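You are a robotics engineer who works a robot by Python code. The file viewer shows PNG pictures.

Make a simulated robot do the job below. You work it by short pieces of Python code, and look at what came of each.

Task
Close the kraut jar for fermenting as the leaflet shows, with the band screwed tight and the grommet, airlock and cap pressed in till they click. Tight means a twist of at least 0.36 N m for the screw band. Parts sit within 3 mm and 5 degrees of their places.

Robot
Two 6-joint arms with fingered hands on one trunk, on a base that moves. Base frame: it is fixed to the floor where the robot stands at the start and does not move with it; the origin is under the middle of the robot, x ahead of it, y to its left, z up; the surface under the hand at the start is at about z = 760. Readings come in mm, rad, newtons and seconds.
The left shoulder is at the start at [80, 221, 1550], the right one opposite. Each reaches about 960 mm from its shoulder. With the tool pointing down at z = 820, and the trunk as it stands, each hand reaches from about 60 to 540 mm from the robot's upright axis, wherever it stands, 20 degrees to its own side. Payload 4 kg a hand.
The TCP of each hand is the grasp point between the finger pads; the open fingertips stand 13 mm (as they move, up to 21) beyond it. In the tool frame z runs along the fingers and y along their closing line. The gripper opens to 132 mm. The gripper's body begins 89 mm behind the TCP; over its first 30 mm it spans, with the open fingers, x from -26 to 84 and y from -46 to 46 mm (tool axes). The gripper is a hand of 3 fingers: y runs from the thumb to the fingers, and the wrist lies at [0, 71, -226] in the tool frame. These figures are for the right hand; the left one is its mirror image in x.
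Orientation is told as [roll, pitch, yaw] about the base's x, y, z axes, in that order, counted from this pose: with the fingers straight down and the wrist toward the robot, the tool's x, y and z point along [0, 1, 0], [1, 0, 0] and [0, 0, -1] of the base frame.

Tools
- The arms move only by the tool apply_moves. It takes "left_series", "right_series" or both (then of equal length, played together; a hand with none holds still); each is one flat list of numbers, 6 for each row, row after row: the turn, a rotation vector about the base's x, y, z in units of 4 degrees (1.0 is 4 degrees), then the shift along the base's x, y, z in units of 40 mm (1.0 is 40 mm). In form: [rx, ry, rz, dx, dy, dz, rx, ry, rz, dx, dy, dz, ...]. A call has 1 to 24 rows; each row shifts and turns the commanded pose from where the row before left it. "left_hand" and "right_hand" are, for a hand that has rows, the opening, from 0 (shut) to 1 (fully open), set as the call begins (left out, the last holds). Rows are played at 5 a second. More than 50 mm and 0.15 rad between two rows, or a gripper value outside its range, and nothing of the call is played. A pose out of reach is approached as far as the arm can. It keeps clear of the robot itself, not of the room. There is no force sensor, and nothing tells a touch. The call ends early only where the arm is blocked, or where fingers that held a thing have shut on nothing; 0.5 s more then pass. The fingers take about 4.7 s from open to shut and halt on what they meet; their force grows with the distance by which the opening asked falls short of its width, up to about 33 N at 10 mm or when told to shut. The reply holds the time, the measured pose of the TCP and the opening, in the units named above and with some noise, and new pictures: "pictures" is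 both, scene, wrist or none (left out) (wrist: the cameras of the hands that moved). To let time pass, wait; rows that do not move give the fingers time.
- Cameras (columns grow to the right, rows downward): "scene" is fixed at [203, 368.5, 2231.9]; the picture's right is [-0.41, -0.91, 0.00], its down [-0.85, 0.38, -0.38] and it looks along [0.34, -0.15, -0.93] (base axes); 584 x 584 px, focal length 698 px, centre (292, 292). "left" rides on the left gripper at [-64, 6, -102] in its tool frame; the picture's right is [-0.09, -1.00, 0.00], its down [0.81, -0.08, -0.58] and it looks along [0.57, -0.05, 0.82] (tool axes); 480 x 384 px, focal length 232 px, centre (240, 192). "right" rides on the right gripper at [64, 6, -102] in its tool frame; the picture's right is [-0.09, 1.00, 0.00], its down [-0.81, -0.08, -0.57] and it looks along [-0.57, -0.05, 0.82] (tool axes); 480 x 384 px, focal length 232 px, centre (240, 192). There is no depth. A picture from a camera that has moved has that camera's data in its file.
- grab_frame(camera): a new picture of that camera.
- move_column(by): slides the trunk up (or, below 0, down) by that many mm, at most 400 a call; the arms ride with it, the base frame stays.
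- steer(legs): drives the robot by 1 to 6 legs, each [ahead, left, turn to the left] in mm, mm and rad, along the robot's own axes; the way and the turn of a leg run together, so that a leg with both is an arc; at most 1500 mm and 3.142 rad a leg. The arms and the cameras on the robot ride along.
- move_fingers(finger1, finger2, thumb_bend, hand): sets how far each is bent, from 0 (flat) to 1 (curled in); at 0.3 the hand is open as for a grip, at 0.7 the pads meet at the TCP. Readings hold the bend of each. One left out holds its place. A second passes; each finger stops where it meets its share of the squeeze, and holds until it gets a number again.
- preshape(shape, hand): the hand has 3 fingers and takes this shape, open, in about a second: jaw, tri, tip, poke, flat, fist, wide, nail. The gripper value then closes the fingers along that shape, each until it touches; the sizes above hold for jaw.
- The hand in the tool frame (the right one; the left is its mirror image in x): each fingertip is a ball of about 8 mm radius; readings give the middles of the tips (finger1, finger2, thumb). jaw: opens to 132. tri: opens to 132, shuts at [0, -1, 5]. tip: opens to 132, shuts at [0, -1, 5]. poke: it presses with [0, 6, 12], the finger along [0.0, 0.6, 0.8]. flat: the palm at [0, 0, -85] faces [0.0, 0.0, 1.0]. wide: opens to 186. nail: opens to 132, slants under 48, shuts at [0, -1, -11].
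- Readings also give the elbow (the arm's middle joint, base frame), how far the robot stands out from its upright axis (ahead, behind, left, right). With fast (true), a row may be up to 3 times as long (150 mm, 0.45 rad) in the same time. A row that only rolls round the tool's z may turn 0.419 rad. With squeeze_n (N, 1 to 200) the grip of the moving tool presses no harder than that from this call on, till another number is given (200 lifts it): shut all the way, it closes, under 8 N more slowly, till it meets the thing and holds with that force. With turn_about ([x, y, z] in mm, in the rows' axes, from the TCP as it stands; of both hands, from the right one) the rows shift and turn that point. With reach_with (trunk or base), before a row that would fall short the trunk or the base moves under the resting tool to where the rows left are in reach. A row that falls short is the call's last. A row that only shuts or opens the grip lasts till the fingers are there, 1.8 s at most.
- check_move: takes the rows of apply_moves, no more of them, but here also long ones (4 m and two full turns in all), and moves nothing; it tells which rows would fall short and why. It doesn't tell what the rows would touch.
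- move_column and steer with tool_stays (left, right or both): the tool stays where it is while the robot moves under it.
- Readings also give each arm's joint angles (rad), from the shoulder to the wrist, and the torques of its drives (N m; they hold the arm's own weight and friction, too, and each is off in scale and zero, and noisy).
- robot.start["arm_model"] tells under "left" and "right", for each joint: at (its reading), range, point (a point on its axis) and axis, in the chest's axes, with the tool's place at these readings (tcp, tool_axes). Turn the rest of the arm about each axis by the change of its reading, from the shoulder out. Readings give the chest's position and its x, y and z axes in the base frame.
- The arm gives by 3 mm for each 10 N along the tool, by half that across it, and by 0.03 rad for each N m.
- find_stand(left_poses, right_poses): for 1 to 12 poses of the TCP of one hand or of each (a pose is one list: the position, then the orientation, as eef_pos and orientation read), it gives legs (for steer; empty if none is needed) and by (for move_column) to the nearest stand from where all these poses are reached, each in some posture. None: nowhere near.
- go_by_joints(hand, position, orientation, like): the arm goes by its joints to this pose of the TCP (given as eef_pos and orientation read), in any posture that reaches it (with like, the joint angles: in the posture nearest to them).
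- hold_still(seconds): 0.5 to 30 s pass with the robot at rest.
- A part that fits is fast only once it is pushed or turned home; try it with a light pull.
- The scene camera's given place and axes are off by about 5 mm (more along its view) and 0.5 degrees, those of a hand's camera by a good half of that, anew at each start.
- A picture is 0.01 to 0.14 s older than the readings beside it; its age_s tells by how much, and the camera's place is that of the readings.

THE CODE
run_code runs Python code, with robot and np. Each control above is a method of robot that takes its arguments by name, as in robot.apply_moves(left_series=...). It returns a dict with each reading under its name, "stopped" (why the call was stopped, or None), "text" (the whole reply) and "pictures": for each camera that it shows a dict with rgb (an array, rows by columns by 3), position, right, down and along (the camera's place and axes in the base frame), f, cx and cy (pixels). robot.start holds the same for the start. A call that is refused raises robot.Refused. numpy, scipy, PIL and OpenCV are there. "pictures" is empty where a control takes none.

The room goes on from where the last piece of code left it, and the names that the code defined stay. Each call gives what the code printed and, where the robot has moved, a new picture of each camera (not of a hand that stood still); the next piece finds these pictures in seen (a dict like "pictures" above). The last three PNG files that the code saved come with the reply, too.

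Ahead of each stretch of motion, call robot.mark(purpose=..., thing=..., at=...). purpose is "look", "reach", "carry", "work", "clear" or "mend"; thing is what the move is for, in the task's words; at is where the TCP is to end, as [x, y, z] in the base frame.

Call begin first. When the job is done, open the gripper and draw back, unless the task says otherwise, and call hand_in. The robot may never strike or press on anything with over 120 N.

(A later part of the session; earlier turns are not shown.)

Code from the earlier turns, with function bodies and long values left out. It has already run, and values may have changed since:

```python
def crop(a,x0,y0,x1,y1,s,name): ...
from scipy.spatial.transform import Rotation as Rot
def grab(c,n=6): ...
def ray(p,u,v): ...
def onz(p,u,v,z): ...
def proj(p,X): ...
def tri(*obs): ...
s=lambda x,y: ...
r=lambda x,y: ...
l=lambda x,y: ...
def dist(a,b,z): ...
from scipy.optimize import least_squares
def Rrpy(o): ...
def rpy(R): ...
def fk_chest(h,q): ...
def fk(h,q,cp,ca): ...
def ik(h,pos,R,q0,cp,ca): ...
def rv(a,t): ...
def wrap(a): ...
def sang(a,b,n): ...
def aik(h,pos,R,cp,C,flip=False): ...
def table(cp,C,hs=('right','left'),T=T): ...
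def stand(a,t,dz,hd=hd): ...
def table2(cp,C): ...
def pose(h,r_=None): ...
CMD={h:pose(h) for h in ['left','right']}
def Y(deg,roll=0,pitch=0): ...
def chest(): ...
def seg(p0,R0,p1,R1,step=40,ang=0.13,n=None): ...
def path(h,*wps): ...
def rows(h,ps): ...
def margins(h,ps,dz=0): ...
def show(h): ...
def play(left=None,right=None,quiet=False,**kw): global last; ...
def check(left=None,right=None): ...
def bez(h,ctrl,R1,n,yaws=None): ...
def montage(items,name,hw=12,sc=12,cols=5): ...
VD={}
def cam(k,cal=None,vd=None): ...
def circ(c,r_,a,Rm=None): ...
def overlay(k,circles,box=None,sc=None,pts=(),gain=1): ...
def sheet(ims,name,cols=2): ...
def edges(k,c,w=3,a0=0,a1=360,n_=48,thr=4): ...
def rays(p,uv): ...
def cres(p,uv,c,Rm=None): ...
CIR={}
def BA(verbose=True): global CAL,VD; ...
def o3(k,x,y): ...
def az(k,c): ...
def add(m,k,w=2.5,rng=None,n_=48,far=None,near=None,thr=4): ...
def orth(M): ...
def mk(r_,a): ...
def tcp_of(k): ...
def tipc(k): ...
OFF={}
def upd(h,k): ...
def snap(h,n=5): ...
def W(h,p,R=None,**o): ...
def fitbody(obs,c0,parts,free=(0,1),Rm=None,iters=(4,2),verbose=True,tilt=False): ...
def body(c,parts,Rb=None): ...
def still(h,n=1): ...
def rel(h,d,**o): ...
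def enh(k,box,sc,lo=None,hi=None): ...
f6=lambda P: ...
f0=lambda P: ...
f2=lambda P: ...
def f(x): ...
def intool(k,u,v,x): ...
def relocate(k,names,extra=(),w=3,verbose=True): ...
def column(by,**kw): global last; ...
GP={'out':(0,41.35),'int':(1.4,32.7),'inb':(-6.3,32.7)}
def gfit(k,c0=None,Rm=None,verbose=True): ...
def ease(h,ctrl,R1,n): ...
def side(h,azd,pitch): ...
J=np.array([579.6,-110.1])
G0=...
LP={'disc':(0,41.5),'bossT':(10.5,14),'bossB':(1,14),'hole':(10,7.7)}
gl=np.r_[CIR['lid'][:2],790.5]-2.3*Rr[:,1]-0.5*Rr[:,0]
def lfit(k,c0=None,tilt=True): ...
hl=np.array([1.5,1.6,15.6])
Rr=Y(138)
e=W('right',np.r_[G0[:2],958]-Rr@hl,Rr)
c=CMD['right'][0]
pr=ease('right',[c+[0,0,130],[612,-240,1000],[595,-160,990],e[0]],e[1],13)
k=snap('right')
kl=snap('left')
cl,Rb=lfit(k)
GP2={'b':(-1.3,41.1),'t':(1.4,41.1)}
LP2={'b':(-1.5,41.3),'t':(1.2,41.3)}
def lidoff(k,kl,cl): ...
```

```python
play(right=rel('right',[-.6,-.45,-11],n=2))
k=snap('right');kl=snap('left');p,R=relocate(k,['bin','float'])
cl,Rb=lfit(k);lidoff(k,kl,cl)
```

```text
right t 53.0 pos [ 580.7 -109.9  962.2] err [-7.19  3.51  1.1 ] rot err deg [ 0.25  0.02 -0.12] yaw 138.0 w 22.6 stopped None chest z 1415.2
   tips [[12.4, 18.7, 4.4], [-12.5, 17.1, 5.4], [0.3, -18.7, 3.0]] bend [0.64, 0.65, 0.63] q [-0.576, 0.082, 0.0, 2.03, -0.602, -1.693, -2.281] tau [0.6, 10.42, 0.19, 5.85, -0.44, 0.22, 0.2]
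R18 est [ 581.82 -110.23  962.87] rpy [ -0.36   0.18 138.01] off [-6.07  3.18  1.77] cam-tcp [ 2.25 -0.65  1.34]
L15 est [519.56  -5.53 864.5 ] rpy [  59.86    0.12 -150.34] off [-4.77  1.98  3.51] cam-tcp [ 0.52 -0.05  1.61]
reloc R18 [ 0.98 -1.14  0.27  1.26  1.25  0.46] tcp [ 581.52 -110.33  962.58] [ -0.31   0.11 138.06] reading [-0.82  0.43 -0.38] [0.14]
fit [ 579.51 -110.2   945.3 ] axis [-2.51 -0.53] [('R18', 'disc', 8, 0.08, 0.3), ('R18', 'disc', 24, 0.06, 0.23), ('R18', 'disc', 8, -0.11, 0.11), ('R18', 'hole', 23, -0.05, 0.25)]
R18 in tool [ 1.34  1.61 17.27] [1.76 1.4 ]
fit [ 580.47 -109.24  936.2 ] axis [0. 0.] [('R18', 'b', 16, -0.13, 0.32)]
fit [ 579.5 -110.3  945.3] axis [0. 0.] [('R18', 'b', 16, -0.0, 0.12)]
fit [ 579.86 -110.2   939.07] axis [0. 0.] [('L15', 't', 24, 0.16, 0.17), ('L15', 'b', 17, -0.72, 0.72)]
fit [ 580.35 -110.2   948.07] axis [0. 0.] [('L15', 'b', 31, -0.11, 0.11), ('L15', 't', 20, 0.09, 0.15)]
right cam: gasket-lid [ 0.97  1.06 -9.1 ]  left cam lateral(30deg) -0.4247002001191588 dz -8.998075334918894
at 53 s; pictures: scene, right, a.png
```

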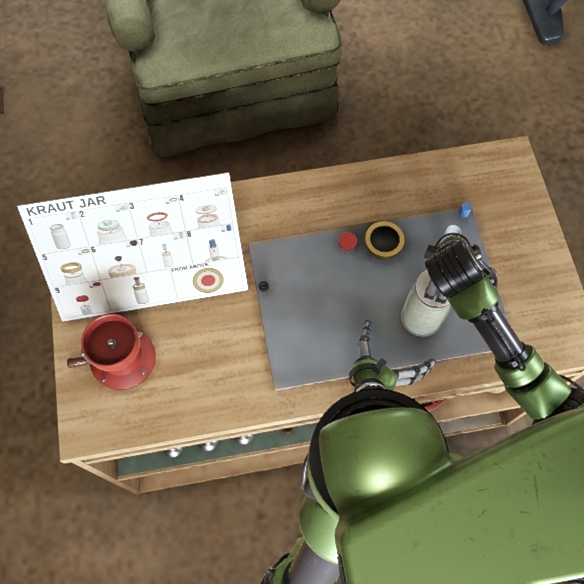

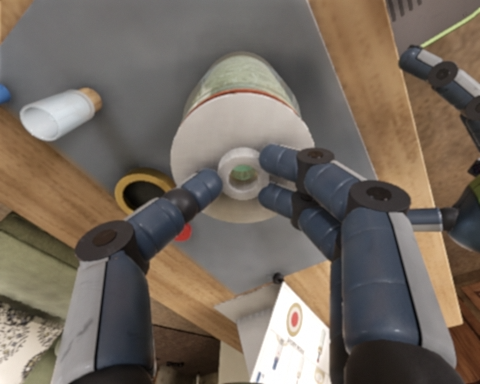

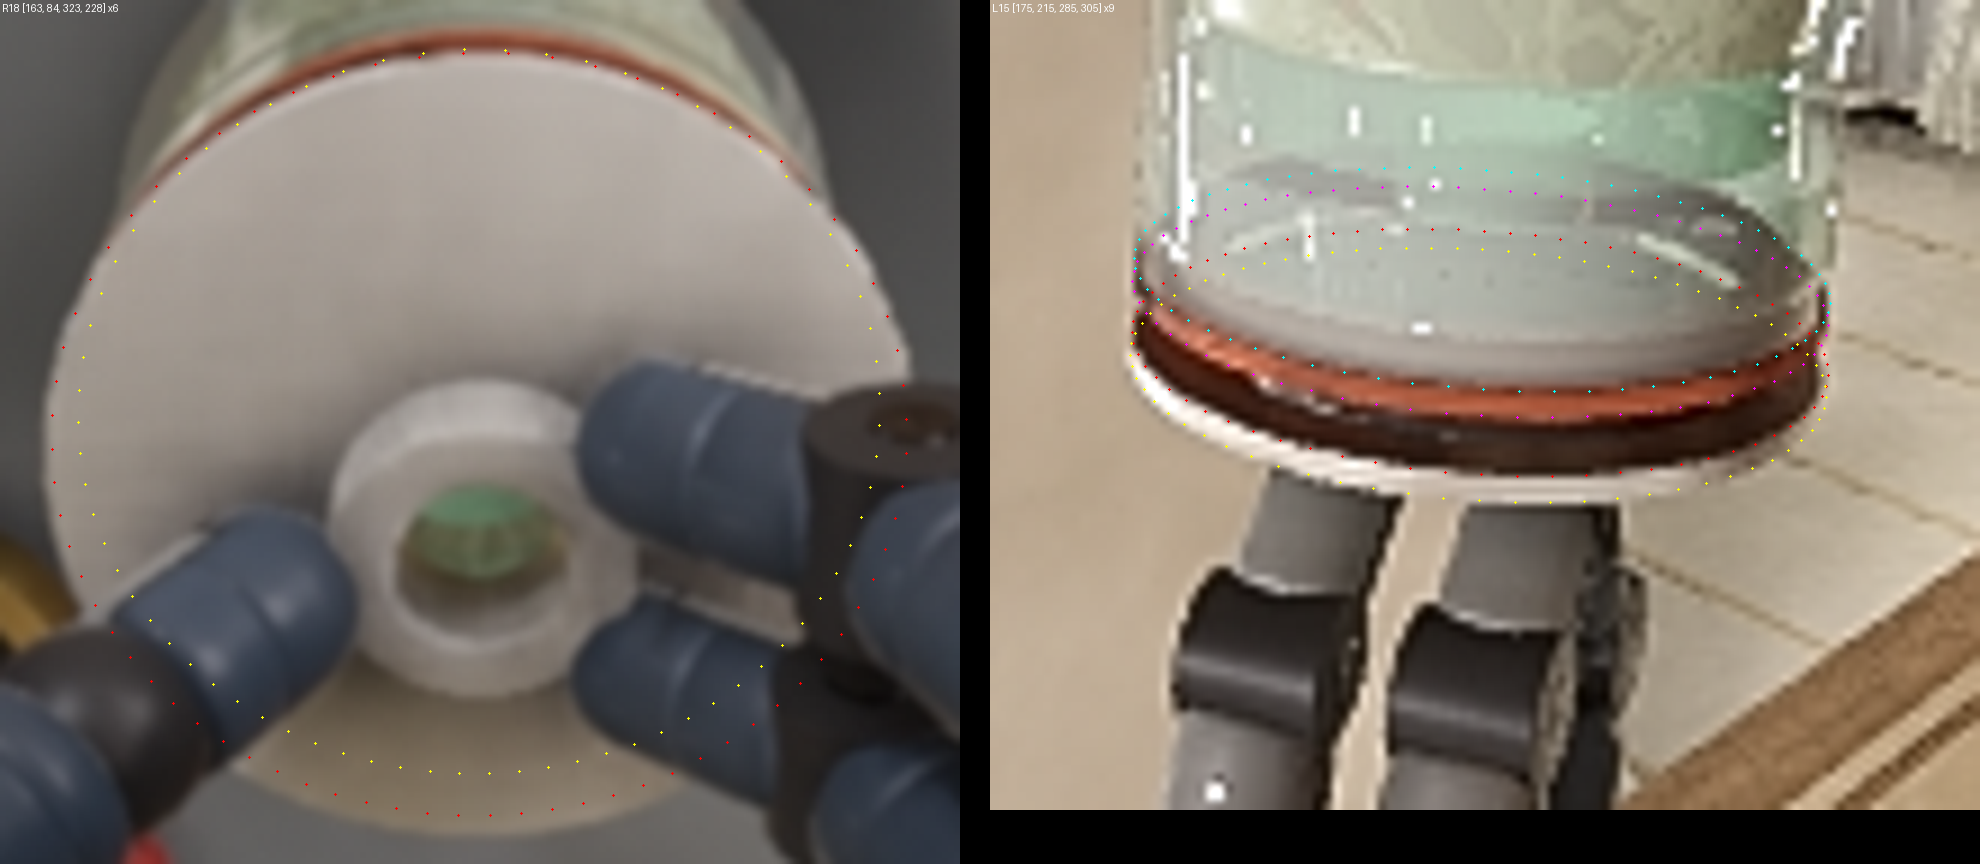

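```python
play(right=rel('right',[-.25,-.15,-7.8],n=3))
k=snap('right');kl=snap('left');p,R=relocate(k,['bin','float'])
cl,Rb=lfit(k);lidoff(k,kl,cl)
```

```text
right t 53.8 pos [ 579.8 -109.6  957.2] err [-7.84  3.96  3.9 ] rot err deg [ 0.2   0.06 -0.23] yaw 137.9 w 22.5 stopped None chest z 1415.2
   tips [[12.4, 18.7, 4.4], [-12.5, 17.1, 5.4], [0.3, -18.7, 3.0]] bend [0.64, 0.65, 0.63] q [-0.578, 0.075, 0.0, 2.019, -0.602, -1.679, -2.271] tau [0.91, 9.66, 0.12, 4.32, -0.17, 0.34, 0.34]
R19 est [ 579.97 -110.59  957.07] rpy [ -0.24   0.22 137.95] off [-7.67  2.96  3.77] cam-tcp [ 0.34 -1.99 -0.25]
L16 est [519.31  -5.53 864.61] rpy [  59.93    0.16 -150.34] off [-5.02  1.98  3.62] cam-tcp [ 0.62 -0.05  1.63]
reloc R19 [ 0.63  0.54  0.28 -0.7   0.82 -0.33] tcp [ 580.14 -110.6   957.08] [ -0.24   0.25 138.09] reading [-0.34  1.    0.12] [0.1]
fit [ 578.27 -110.71  940.17] axis [-1.24 -1.03] [('R19', 'disc', 8, 0.02, 0.1), ('R19', 'disc', 24, 0.05, 0.39), ('R19', 'disc', 8, -0.1, 0.1), ('R19', 'hole', 23, -0.08, 0.16)]
R19 in tool [ 1.41  1.4  16.9 ] [ 1.36 -0.02]
fit [ 578.54 -110.27  936.2 ] axis [0. 0.] [('R19', 'b', 16, -0.01, 0.17)]
fit [ 578.19 -110.65  940.17] axis [0. 0.] [('R19', 'b', 15, -0.06, 0.23)]
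fit [ 579.52 -110.2   939.4 ] axis [0. 0.] [('L16', 't', 28, 0.13, 0.13), ('L16', 'b', 14, -0.61, 0.61)]
fit [ 579.57 -110.2   942.38] axis [0. 0.] [('L16', 'b', 31, -0.12, 0.21), ('L16', 't', 22, 0.03, 0.15)]
right cam: gasket-lid [ 0.34  0.38 -3.97]  left cam lateral(30deg) -0.04649675184732746 dz -2.9790993247620463
at 54 s; pictures: scene, right, a.png
```

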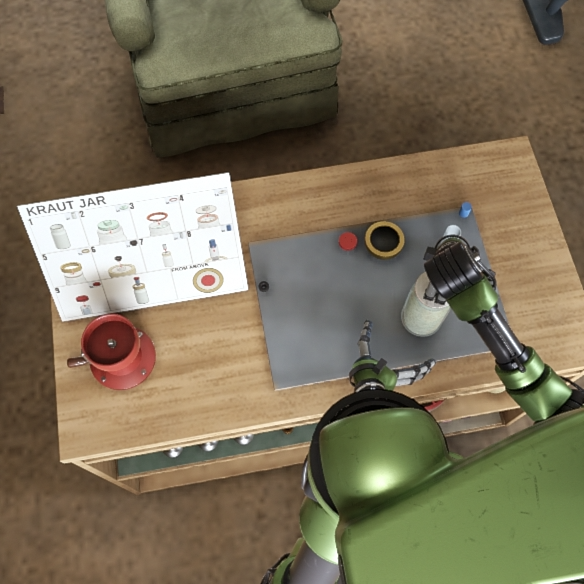

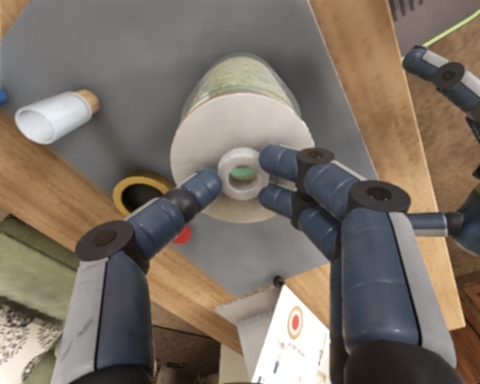

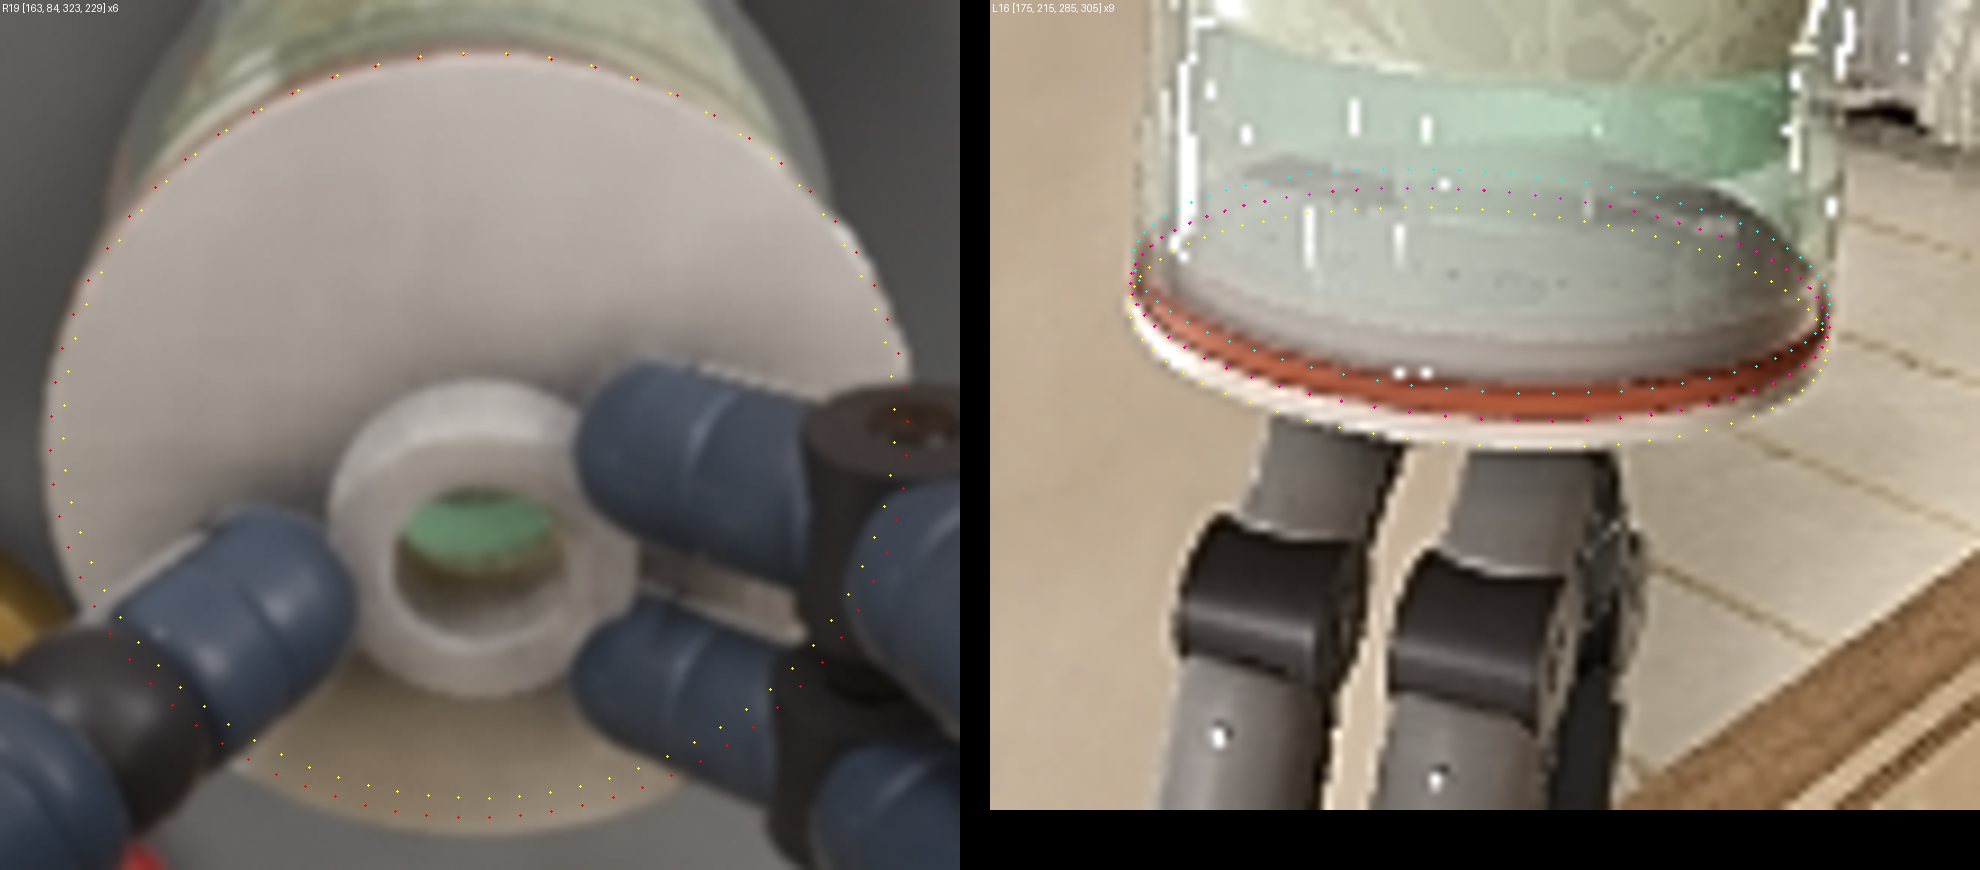

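```python
robot.mark(purpose='clear',thing='lid',at=[580,-110,985])
play(right=still('right',2)+rel('right',[0,0,32],n=2),right_hand=0.4)
k=snap('right');p,R=relocate(k,['bin','float']);LID,Rb=lfit(k,cl);KLID=k
robot.mark(purpose='reach',thing='screw band',at=[780,-117,785])
Rr=Y(160);gb=np.r_[CIR['bin'][:2],784.5]-.5*Rr[:,1]-.8*Rr[:,0]
e=W('right',gb+[0,0,28],Rr)
pr=ease('right',[[700,-112,1010],[790,-120,960],e[0]],e[1],12);print(margins('right',pr));print([np.round(x[0]+OFF['right']).tolist() for x in pr])
play(right=pr,right_hand=0.83)
k=snap('right');p,R=relocate(k,['bin','cap'])
BP={'in':(0,34.07),'top':(-1,45.2),'bot':(-18.5,45.2)}
B0=CIR['bin'][:3].copy()
sheet([overlay(k,body(B0,BP)+tipc(k),sc=5)],'a.png')
```

```text
right t 55.9 pos [ 581.2 -108.8  987.7] err [-6.44  4.76  2.4 ] rot err deg [ 0.25  0.02 -0.23] yaw 137.9 w 53.3 stopped None chest z 1415.1
   tips [[12.0, 35.4, 4.5], [-11.3, 34.7, 4.9], [0.4, -36.2, 3.5]] bend [0.54, 0.54, 0.54] q [-0.581, 0.11, 0.0, 2.075, -0.611, -1.754, -2.32] tau [1.2, 11.03, 0.27, 5.79, -0.43, 0.28, 0.19]
R20 est [ 580.39 -108.72  987.17] rpy [ -0.27   0.21 137.91] off [-7.25  4.84  1.87] cam-tcp [-1.62  0.16 -1.06]
reloc R20 [-0.16  0.2  -0.05 -0.21 -0.24 -0.11] tcp [ 579.82 -108.67  986.81] [ -0.2    0.27 137.96] reading [ 1.38 -0.13  0.89] [0.14]
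fit [ 577.92 -109.63  939.97] axis [-1.2  -0.43] [('R20', 'disc', 8, 0.04, 0.11), ('R20', 'disc', 23, 0.08, 0.42), ('R20', 'disc', 8, -0.18, 0.18), ('R20', 'hole', 26, -0.1, 0.24)]
R20 in tool [ 2.15  0.99 46.83] [0.92 0.33]
[0.29 0.32 0.36 0.42 0.49 0.54 0.53 0.52 0.52 0.53 0.54 0.55]
[[596.0, -109.0, 990.0], [619.0, -108.0, 992.0], [646.0, -109.0, 992.0], [672.0, -109.0, 989.0], [698.0, -110.0, 980.0], [723.0, -111.0, 965.0], [744.0, -113.0, 944.0], [760.0, -114.0, 919.0], [771.0, -115.0, 892.0], [777.0, -115.0, 862.0], [780.0, -116.0, 834.0], [781.0, -116.0, 812.0]]
right t 58.9 pos [ 782.9 -116.1  811.9] err [-5.66  4.78  0.91] rot err deg [-0.16  0.25 -0.21] yaw 159.9 w 109.9 stopped None chest z 1415.4
   tips [[11.9, 61.8, 6.3], [-12.1, 63.3, 5.5], [-0.5, -64.3, 3.5]] bend [0.37, 0.37, 0.37] q [-0.417, 0.522, 0.0, 0.953, -0.428, -0.894, -2.45] tau [0.94, 18.76, 0.09, 6.07, -0.49, 0.47, 0.27]
R21 est [ 782.72 -116.72  811.5 ] rpy [  0.32  -0.13 159.92] off [-5.84  4.16  0.51] cam-tcp [-0.36 -1.23 -0.8 ]
reloc R21 [ 0.61  0.37  1.36 -0.84  0.44 -0.08] tcp [ 782.43 -115.99  810.25] [  0.3   -0.17 159.94] reading [ 0.47 -0.11  1.65] [0.27, 0.1]
at 59 s; pictures: scene, right, a.png
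```

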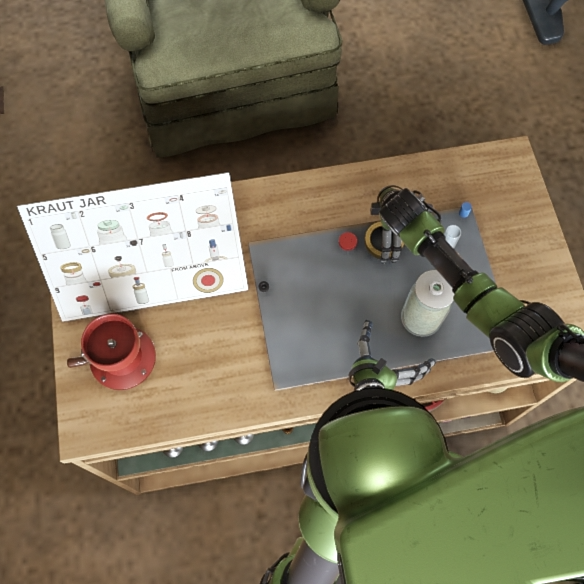

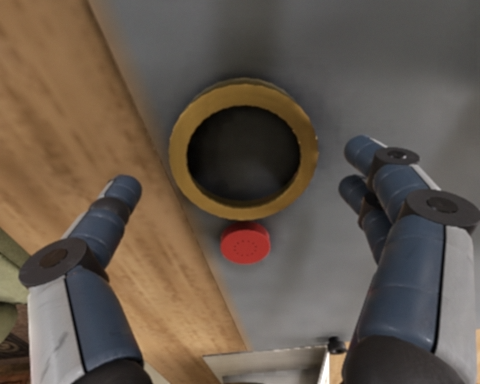

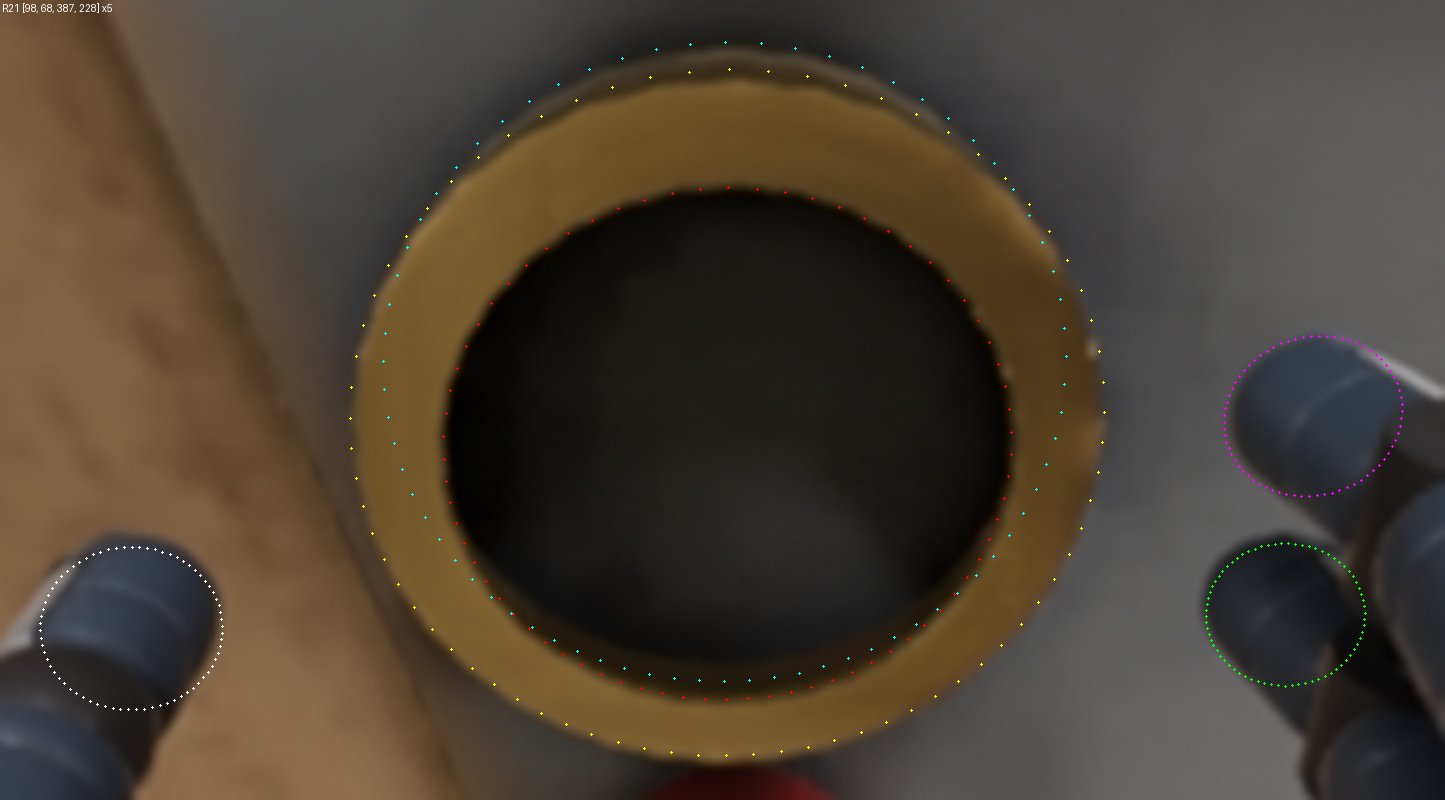

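```python
gb=np.r_[CIR['bin'][:2],783]+.3*Rr[:,1]-1.2*Rr[:,0]
play(right=path('right',W('right',gb,None,n=3)),right_hand=0.77)
k=snap('right');p,R=relocate(k,['bin','cap']);print(R.T@(B0-p))
BP={'in':(0,33.9),'top':(-.5,45.0),'bot':(-18.5,44.8),'inb':(-2,33.9)}
def bfit(k,c0=None,tilt=True):
    p,R=tcp_of(k)
    o=fitbody([(k,'top','far',50),(k,'in','near',90),(k,'top',65,15),(k,'top',-60,10)],p+R@[1,0,-2] if c0 is None else c0,BP,free=(0,1,2),tilt=tilt,iters=(4,2,1.5))
    c,Rb=o if tilt else (o,np.eye(3))
    print(k,'in tool',R.T@(c-p),np.degrees(R.T@Rb[:,2])[:2]);return c,Rb
bfit(k,B0)
if p[2]<787:
    play(right=still('right',1),right_hand=0.4,squeeze_n=16)
    k=snap('right');p,R=relocate(k,['cap']);cb,Rb=bfit(k)
    sheet([overlay(k,body(cb,BP,Rb)+tipc(k),sc=5)],'a.png')
```

```text
right t 59.9 pos [ 780.2 -113.9  785.4] err [-6.05  6.33  1.66] rot err deg [-0.2   0.14 -0.1 ] yaw 160.0 w 100.4 stopped None chest z 1415.4
   tips [[12.0, 58.4, 5.5], [-11.4, 58.4, 5.5], [0.1, -57.5, 2.9]] bend [0.4, 0.4, 0.4] q [-0.421, 0.541, 0.0, 0.841, -0.466, -0.812, -2.391] tau [1.05, 19.06, 0.07, 5.86, -0.43, 0.45, 0.32]
R22 est [ 779.77 -114.41  785.52] rpy [  0.26  -0.   159.99] off [-6.48  5.83  1.78] cam-tcp [-0.86 -1.01  0.25]
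reloc R22 [ 0.14  0.1   2.29  0.11  0.39 -0.25] tcp [ 779.76 -113.59  783.81] [  0.23  -0.02 159.97] reading [ 0.44 -0.31  1.59] [0.33, 0.12]
[ 2.74 -1.24 -2.91]
fit [ 779.98 -116.43  786.19] axis [-0.85 -1.49] [('R22', 'top', 16, -0.0, 0.19), ('R22', 'in', 30, -0.42, 0.47), ('R22', 'top', 8, 0.39, 0.39), ('R22', 'top', 7, 0.44, 0.44)]
R22 in tool [ 2.6  -1.18 -2.36] [1.92 0.31]
right t 61.2 pos [ 780.2 -114.1  785.2] err [-6.05  6.13  1.46] rot err deg [-0.2   0.14 -0.21] yaw 159.9 w 81.1 stopped None chest z 1415.4
   tips [[13.1, 50.1, 5.6], [-12.0, 49.7, 5.1], [0.2, -49.9, 3.2]] bend [0.45, 0.45, 0.46] q [-0.421, 0.541, 0.0, 0.841, -0.466, -0.812, -2.391] tau [0.66, 18.93, 0.28, 6.01, -0.29, 0.32, 0.24]
R23 est [ 779.72 -114.6   785.38] rpy [  0.25  -0.01 159.92] off [-6.52  5.63  1.64] cam-tcp [-0.95 -1.    0.36]
reloc R23 [ 0.18 -0.8   0.15  0.63  0.12 -0.03] tcp [ 778.8  -115.58  784.94] [  0.25  -0.02 159.93] reading [1.4  1.48 0.26] [0.1]
fit [ 777.17 -117.64  787.44] axis [-1.34 -1.42] [('R23', 'top', 16, 0.02, 0.14), ('R23', 'in', 28, -0.39, 0.41), ('R23', 'top', 8, 0.25, 0.3), ('R23', 'top', 8, 0.24, 0.29)]
R23 in tool [ 2.5   0.82 -2.49] [2.05 0.79]
at 61 s; pictures: scene, right, a.png
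```

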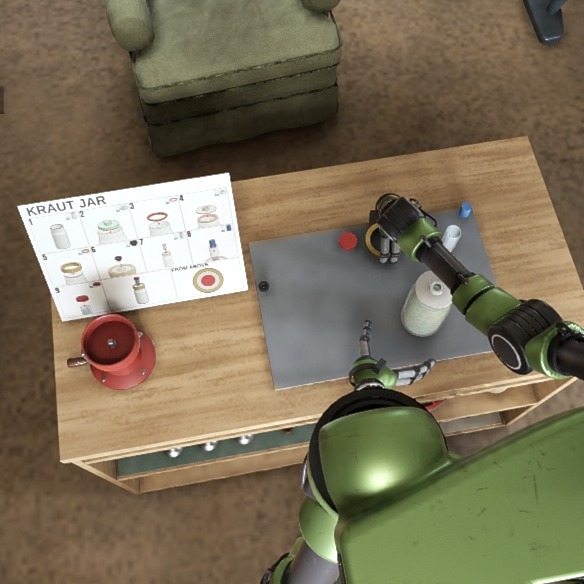

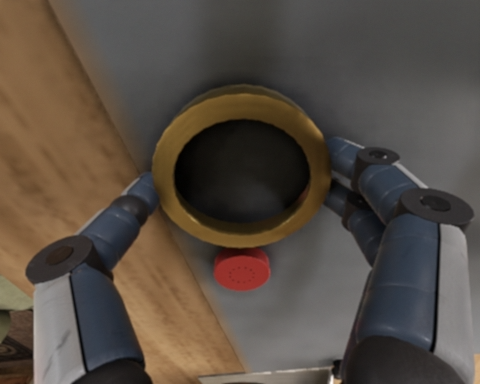

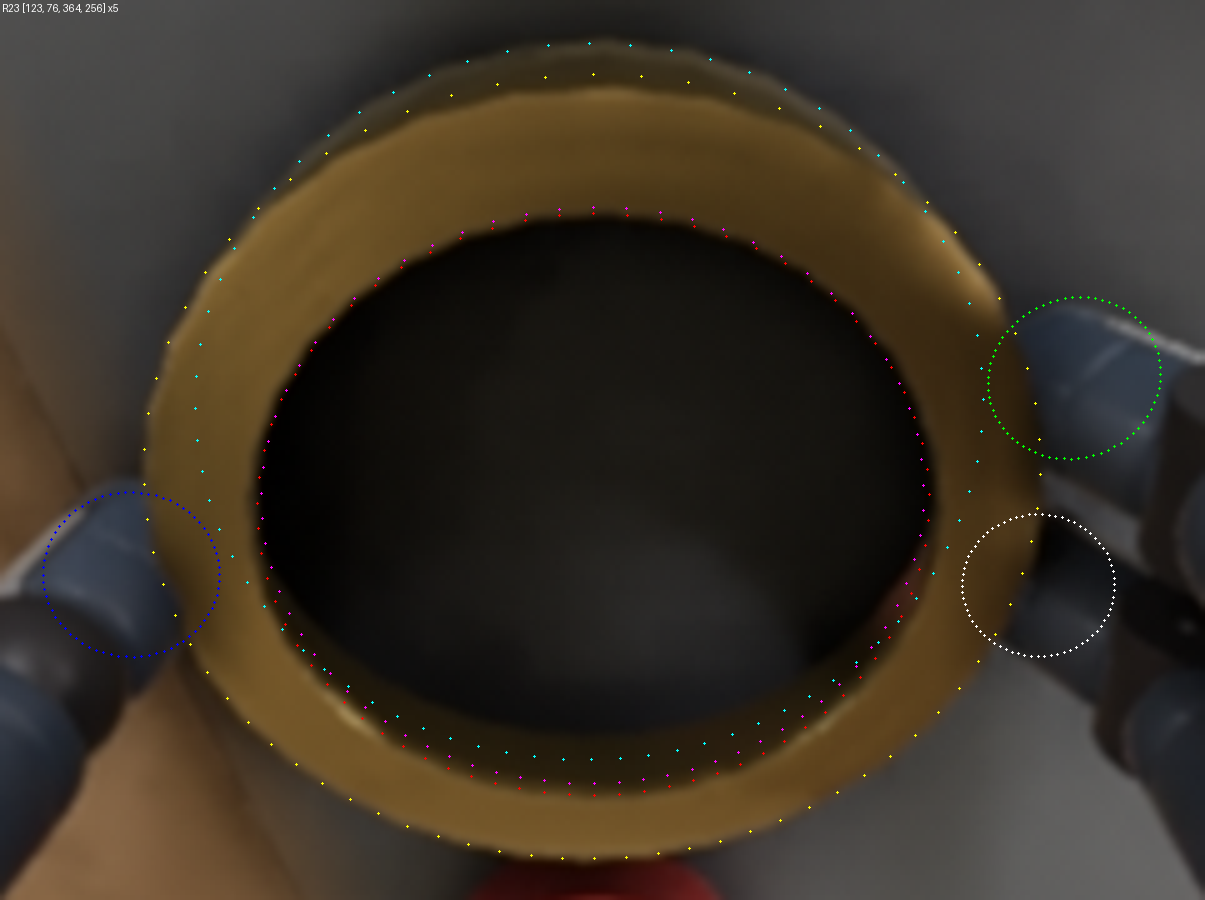

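```python
cp,C=chest()
for dz in range(0,180,33): print(dz,aik('left',*CMD['left'],cp+[0,0,dz],C))
robot.mark(purpose='carry',thing='screw band',at=[580,-110,945])
column(165,tool_stays='left')
show('left');show('right')
k=snap('right');kl=snap('left');cb,Rb=bfit(k)
cp,C=chest()
for z in [975,945,938]: print(z,[(y,round(float(aik('right',[580,-110,z],Y(y),cp,C)[1]),2)) for y in [50,55,60,65,70,175,180,183,186]])
```

```text
0 (array([-0.64, -0.59,  0.  ,  1.95, -1.19, -0.6 , -0.56]), np.float64(0.5646844516659848))
33 (array([-0.64, -0.56,  0.  ,  1.83, -1.31, -0.58, -0.41]), np.float64(0.5960074640972031))
66 (array([-0.64, -0.52,  0.  ,  1.7 , -1.44, -0.56, -0.25]), np.float64(0.6341225200452887))
99 (array([-0.64, -0.47,  0.  ,  1.57, -1.59, -0.55, -0.08]), np.float64(0.6795273463178018))
132 (array([-0.64, -0.42,  0.  ,  1.42, -1.74, -0.56,  0.09]), np.float64(0.7333796399183883))
165 (array([-0.64, -0.35,  0.  ,  1.25, -1.89, -0.59,  0.28]), np.float64(0.798011112648731))
column None [144.1, 47.6, 1579.9] [-833.0, 7.0]
left [-0.3 -0.6 -0.3]
right [  0.4   0.4 163.8]
left t 64.4 pos [519.   -5.9 863.4] err [-5.33  1.61  2.41] rot err deg [-0.04  0.13 -0.27] yaw -150.4 w 131.0 stopped None chest z 1579.9
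   tips [[-11.5, 74.2, 5.0], [12.0, 74.2, 4.6], [0.5, -75.2, 4.0]] bend [0.3, 0.3, 0.31] q [-0.675, -0.379, 0.0, 1.286, -1.852, -0.609, 0.255] tau [2.06, 0.57, 0.51, 5.43, -0.12, -0.14, -0.08]
right t 64.4 pos [ 780.6 -113.7  949. ] err [-5.65  6.53  0.26] rot err deg [-0.2   0.14 -0.21] yaw 159.9 w 80.9 stopped None chest z 1579.9
   tips [[13.1, 50.1, 5.6], [-12.0, 49.7, 5.1], [0.2, -49.9, 3.2]] bend [0.45, 0.45, 0.46] q [-0.421, 0.538, 0.0, 0.848, -0.464, -0.813, -2.393] tau [1.19, 18.67, 0.57, 6.86, -0.25, 0.27, 0.23]
R24 est [ 779.74 -114.38  949.73] rpy [  0.29  -0.06 159.94] off [-6.51  5.86  0.99] cam-tcp [-1.72 -1.35  1.46]
L17 est [519.18  -6.04 863.56] rpy [  60.03    0.11 -150.41] off [-5.14  1.47  2.57] cam-tcp [ 0.37 -0.27  0.32]
fit [ 777.43 -117.7   953.49] axis [-0.24 -1.02] [('R24', 'top', 16, -0.0, 0.06), ('R24', 'in', 23, -0.12, 0.44), ('R24', 'top', 0, None, None), ('R24', 'top', 8, 0.23, 0.39)]
R24 in tool [ 3.    0.46 -3.02] [ 1.34 -0.  ]
975 [(50, -0.15), (55, -0.11), (60, -0.08), (65, -0.04), (70, -0.01), (175, 0.23), (180, 0.11), (183, 0.04), (186, -0.03)]
945 [(50, -0.06), (55, -0.03), (60, -0.0), (65, 0.03), (70, 0.07), (175, 0.26), (180, 0.13), (183, 0.05), (186, -0.03)]
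938 [(50, -0.04), (55, -0.01), (60, 0.02), (65, 0.05), (70, 0.09), (175, 0.27), (180, 0.14), (183, 0.06), (186, -0.02)]
at 64 s; pictures: scene, right
```

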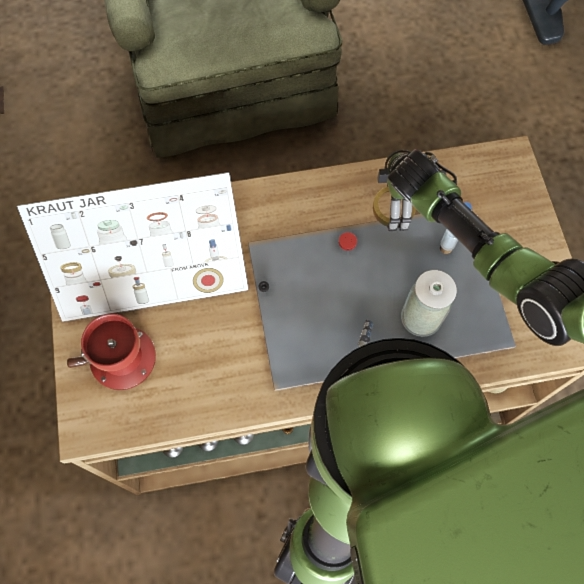

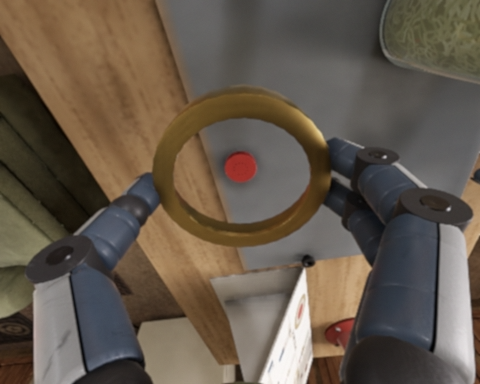

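```python
hb=np.array([2.5,.8,-2.5]);Rr=Y(182);J=np.array([579.0,-110.2])
e=W('right',np.r_[J,967]-Rr@hb,Rr)
pr=ease('right',[[720,-115,985],e[0]+[25,0,18],e[0]+[0,0,12]],e[1],8)+[(e[0]+[0,0,5],e[1]),(e[0],e[1])]
print(margins('right',pr));print([np.round(x[0]+OFF['right']).tolist() for x in pr])
t_=robot.check_move(right_series=rows('right',pr));print(t_['text'])
if 'every row is in reach' in t_['text']:
    play(right=pr)
    k=snap('right');kl=snap('left');p,R=relocate(k,['cap','float']);cb,Rb=bfit(k)
    LID=fitbody([(k,'hole','near',100),(k,'bossT','far',60)],np.r_[J,939.7],LP)
    sheet([overlay(k,body(cb,BP,Rb)[:3]+body(LID,LP),sc=5),overlay(kl,body(cb+[0,0,2.7],BP)[:3]+body(LID+[0,0,2.7],LP2),box=[170,215,290,305],sc=8)],'a.png')
```

```text
[0.52 0.43 0.34 0.27 0.2  0.14 0.08 0.04 0.05 0.05]
[[762.0, -113.0, 958.0], [735.0, -112.0, 967.0], [701.0, -110.0, 975.0], [664.0, -109.0, 979.0], [630.0, -108.0, 980.0], [605.0, -108.0, 980.0], [588.0, -108.0, 978.0], [580.0, -108.0, 976.0], [580.0, -108.0, 970.0], [580.0, -108.0, 964.0]]
every row is in reach
right fingertips at the last pose, as now bent (base frame): [[530.0, -122.0, 960.0], [530.0, -98.0, 961.0], [628.0, -106.0, 962.0]]
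right t 67.0 pos [ 579.7 -107.8  965.2] err [-6.52  5.73  1.69] rot err deg [-0.02  0.43 -0.03] yaw -177.8 w 80.9 stopped None chest z 1579.1
   tips [[13.1, 50.1, 5.6], [-12.0, 49.7, 5.1], [0.2, -49.9, 3.2]] bend [0.45, 0.45, 0.46] q [-0.461, -0.082, 0.0, 1.726, -0.134, -0.962, -2.923] tau [0.82, 9.02, 0.68, 6.23, -0.23, 0.61, 0.27]
R25 est [ 580.43 -108.11  964.37] rpy [  -0.2    -0.2  -177.83] off [-5.79  5.42  0.86] cam-tcp [ 1.46 -0.61 -1.65]
L18 est [519.04  -6.13 863.88] rpy [  60.01    0.12 -150.41] off [-5.28  1.38  2.89] cam-tcp [ 0.29 -0.26  0.37]
reloc R25 [ 0.55  0.04  0.49 -0.12  1.    0.05] tcp [ 580.51 -108.05  963.18] [  -0.25   -0.21 -177.79] reading [-0.81  0.25  2.02] [0.09]
fit [ 580.13 -110.58  965.06] axis [ 0.53 -2.78] [('R25', 'top', 15, -0.02, 0.2), ('R25', 'in', 21, -0.27, 0.39), ('R25', 'top', 6, 0.99, 0.99), ('R25', 'top', 8, 0.03, 0.27)]
R25 in tool [ 2.51  0.48 -1.88] [ 2.55 -0.21]
fit [ 579.03 -109.37  939.7 ] axis [0. 0.] [('R25', 'hole', 32, -0.32, 0.32), ('R25', 'bossT', 20, -0.81, 0.81)]
at 67 s; pictures: scene, right, a.png
```

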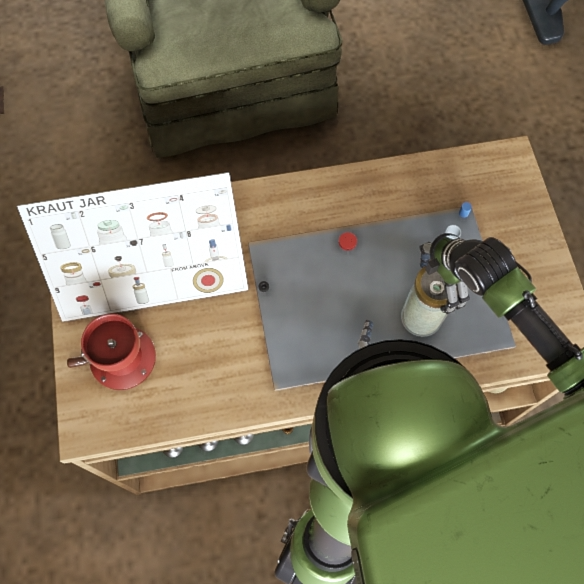

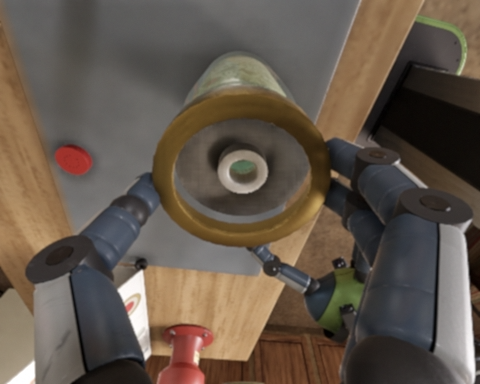

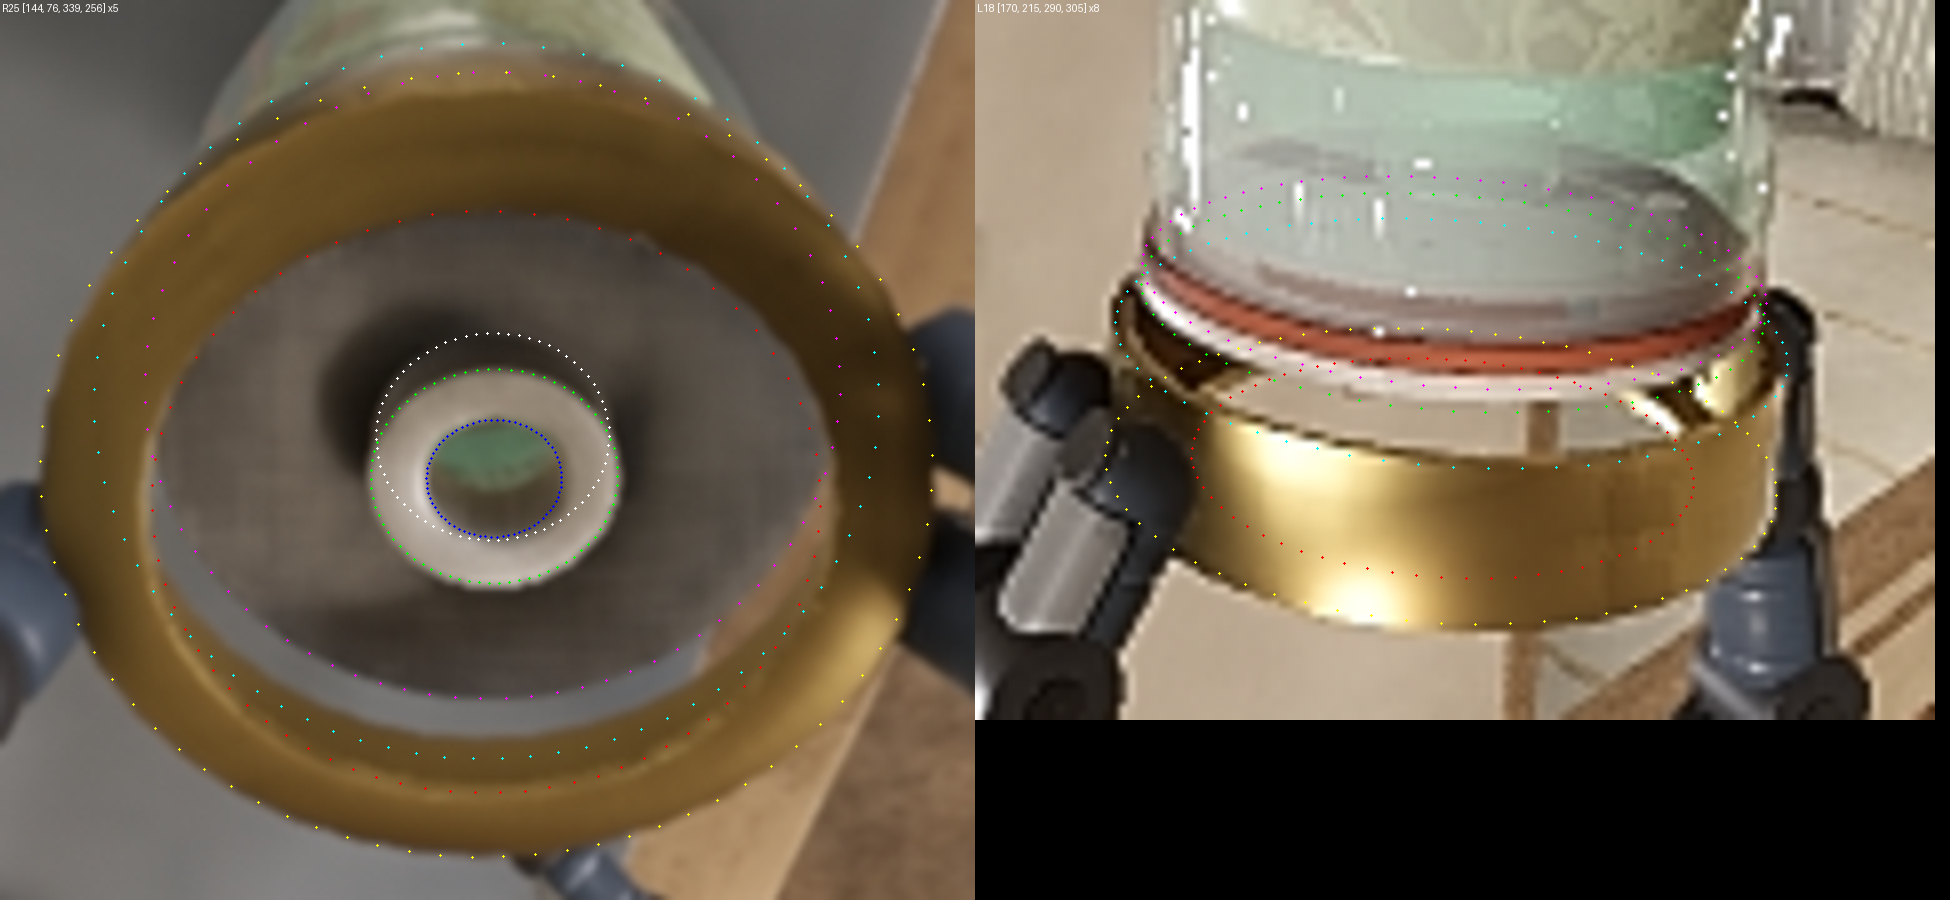

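```python
def joint(bodies,loose,iters=(2,1.3),sig=(2,2,2,3,3,3)):
    """bodies: list of dict(c,parts,obs,tilt); loose: views whose pose may float"""
    for b in bodies: b['c']=np.array(b['c'],float);b.setdefault('R',np.eye(3))
    for w in iters:
        E=[]
        for i,b in enumerate(bodies):
            for k,pn,mode,hf in b['obs']:
                dz,r_=b['parts'][pn];a=az(k,b['c'])+(180 if mode=='far' else 0 if mode=='near' else mode)
                uv=edges(k,[*(b['c']+b['R'][:,2]*dz),r_,b['R']],w,a-hf,a+hf,max(8,int(hf/3)),thr=3)
                if len(uv):E.append((i,k,pn,uv))
        def un(x):
            P=[(b['c']+x[5*i:5*i+3],Rot.from_rotvec([x[5*i+3]/57.3,x[5*i+4]/57.3,0]).as_matrix()@b['R']) for i,b in enumerate(bodies)]
            vd=dict(VD);n_=5*len(bodies)
            for j,k in enumerate(loose): vd[k]=x[n_+6*j:n_+6*j+6]
            return P,vd
        def f(x,sep=False):
            P,vd=un(x);cs={k:cam(k,None,vd) for k in {e[1] for e in E}}
            o=[cres(cs[k],uv,np.r_[P[i][0]+P[i][1][:,2]*bodies[i]['parts'][pn][0],bodies[i]['parts'][pn][1]],P[i][1]) for i,k,pn,uv in E]
            if sep: return o
            e=np.concatenate(o)/.4;o=[np.sign(e)*np.sqrt(np.log1p(e*e))*.7]
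            o+=[vd[k]/sig for k in loose]+[P[i][1][:2,2]*57.3/(b.get('tilt') or .02) for i,b in enumerate(bodies)]+[x[5*i:5*i+3]/20 for i in range(len(bodies))]
            return np.concatenate(o)
        x=least_squares(f,np.r_[np.zeros(5*len(bodies)),np.concatenate([VD.get(k,np.zeros(6)) for k in loose]) if loose else []]).x
        res=f(x,True);P,vd=un(x);VD.update(vd)
        for b,(c,R) in zip(bodies,P): b['c']=c;b['R']=R
    for b in bodies: print(b['c'],'axis',b['R'][:2,2]*57.3)
    print([(e[1],e[2],len(r_),round(float(np.median(r_)),2),round(float(np.median(abs(r_))),2)) for e,r_ in zip(E,res)])
    return bodies
def bb(b,names=None): return body(b['c'],{n:b['parts'][n] for n in (names or b['parts'])},b['R'])
VD[kl]=np.array([0,-1.8,0,0,0,0.])
LPA={**LP,**LP2,'bossT':(10.3,14.2),'hole':(10,7.85)}
BP={'in':(0,34.1),'top':(-.5,44.9),'bot':(-18.8,44.9)}
bl=dict(c=LID+[0,0,-.5],parts=LPA,obs=[(k,'hole','near',100),(k,'bossT','far',110),(k,'t','far',70),(kl,'b','near',75)])
bn=dict(c=cb+[0,0,.5],parts=BP,tilt=2,obs=[(k,'top','far',50),(k,'in','near',80),(k,'top',65,15),(k,'top',-60,10),(kl,'bot','near',100),(kl,'top',10,45)])
joint([bl,bn],[kl]);print(bl['c']-bn['c'],R.T@(bn['c']-p))
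sheet([overlay(k,bb(bn)+bb(bl,['hole','bossT','t']),sc=5),overlay(kl,bb(bn,['top','bot'])+bb(bl,['b','t']),box=[170,215,290,305],sc=8)],'a.png')
```

```text
[ 578.97 -109.15  939.27] axis [0. 0.]
[ 579.93 -110.41  965.26] axis [ 0.08 -2.34]
[('R25', 'hole', 28, -0.08, 0.16), ('R25', 'bossT', 35, -0.44, 0.44), ('R25', 't', 23, 0.6, 0.6), ('L18', 'b', 23, 0.05, 0.1), ('R25', 'top', 15, -0.05, 0.23), ('R25', 'in', 18, -0.28, 0.54), ('R25', 'top', 7, 0.46, 0.46), ('R25', 'top', 8, 0.14, 0.21), ('L18', 'bot', 24, -0.7, 0.76), ('L18', 'top', 14, 0.06, 0.12)]
[ -0.96   1.25 -25.99] [ 2.33  0.67 -2.09]
at 67 s; pictures: a.png
```

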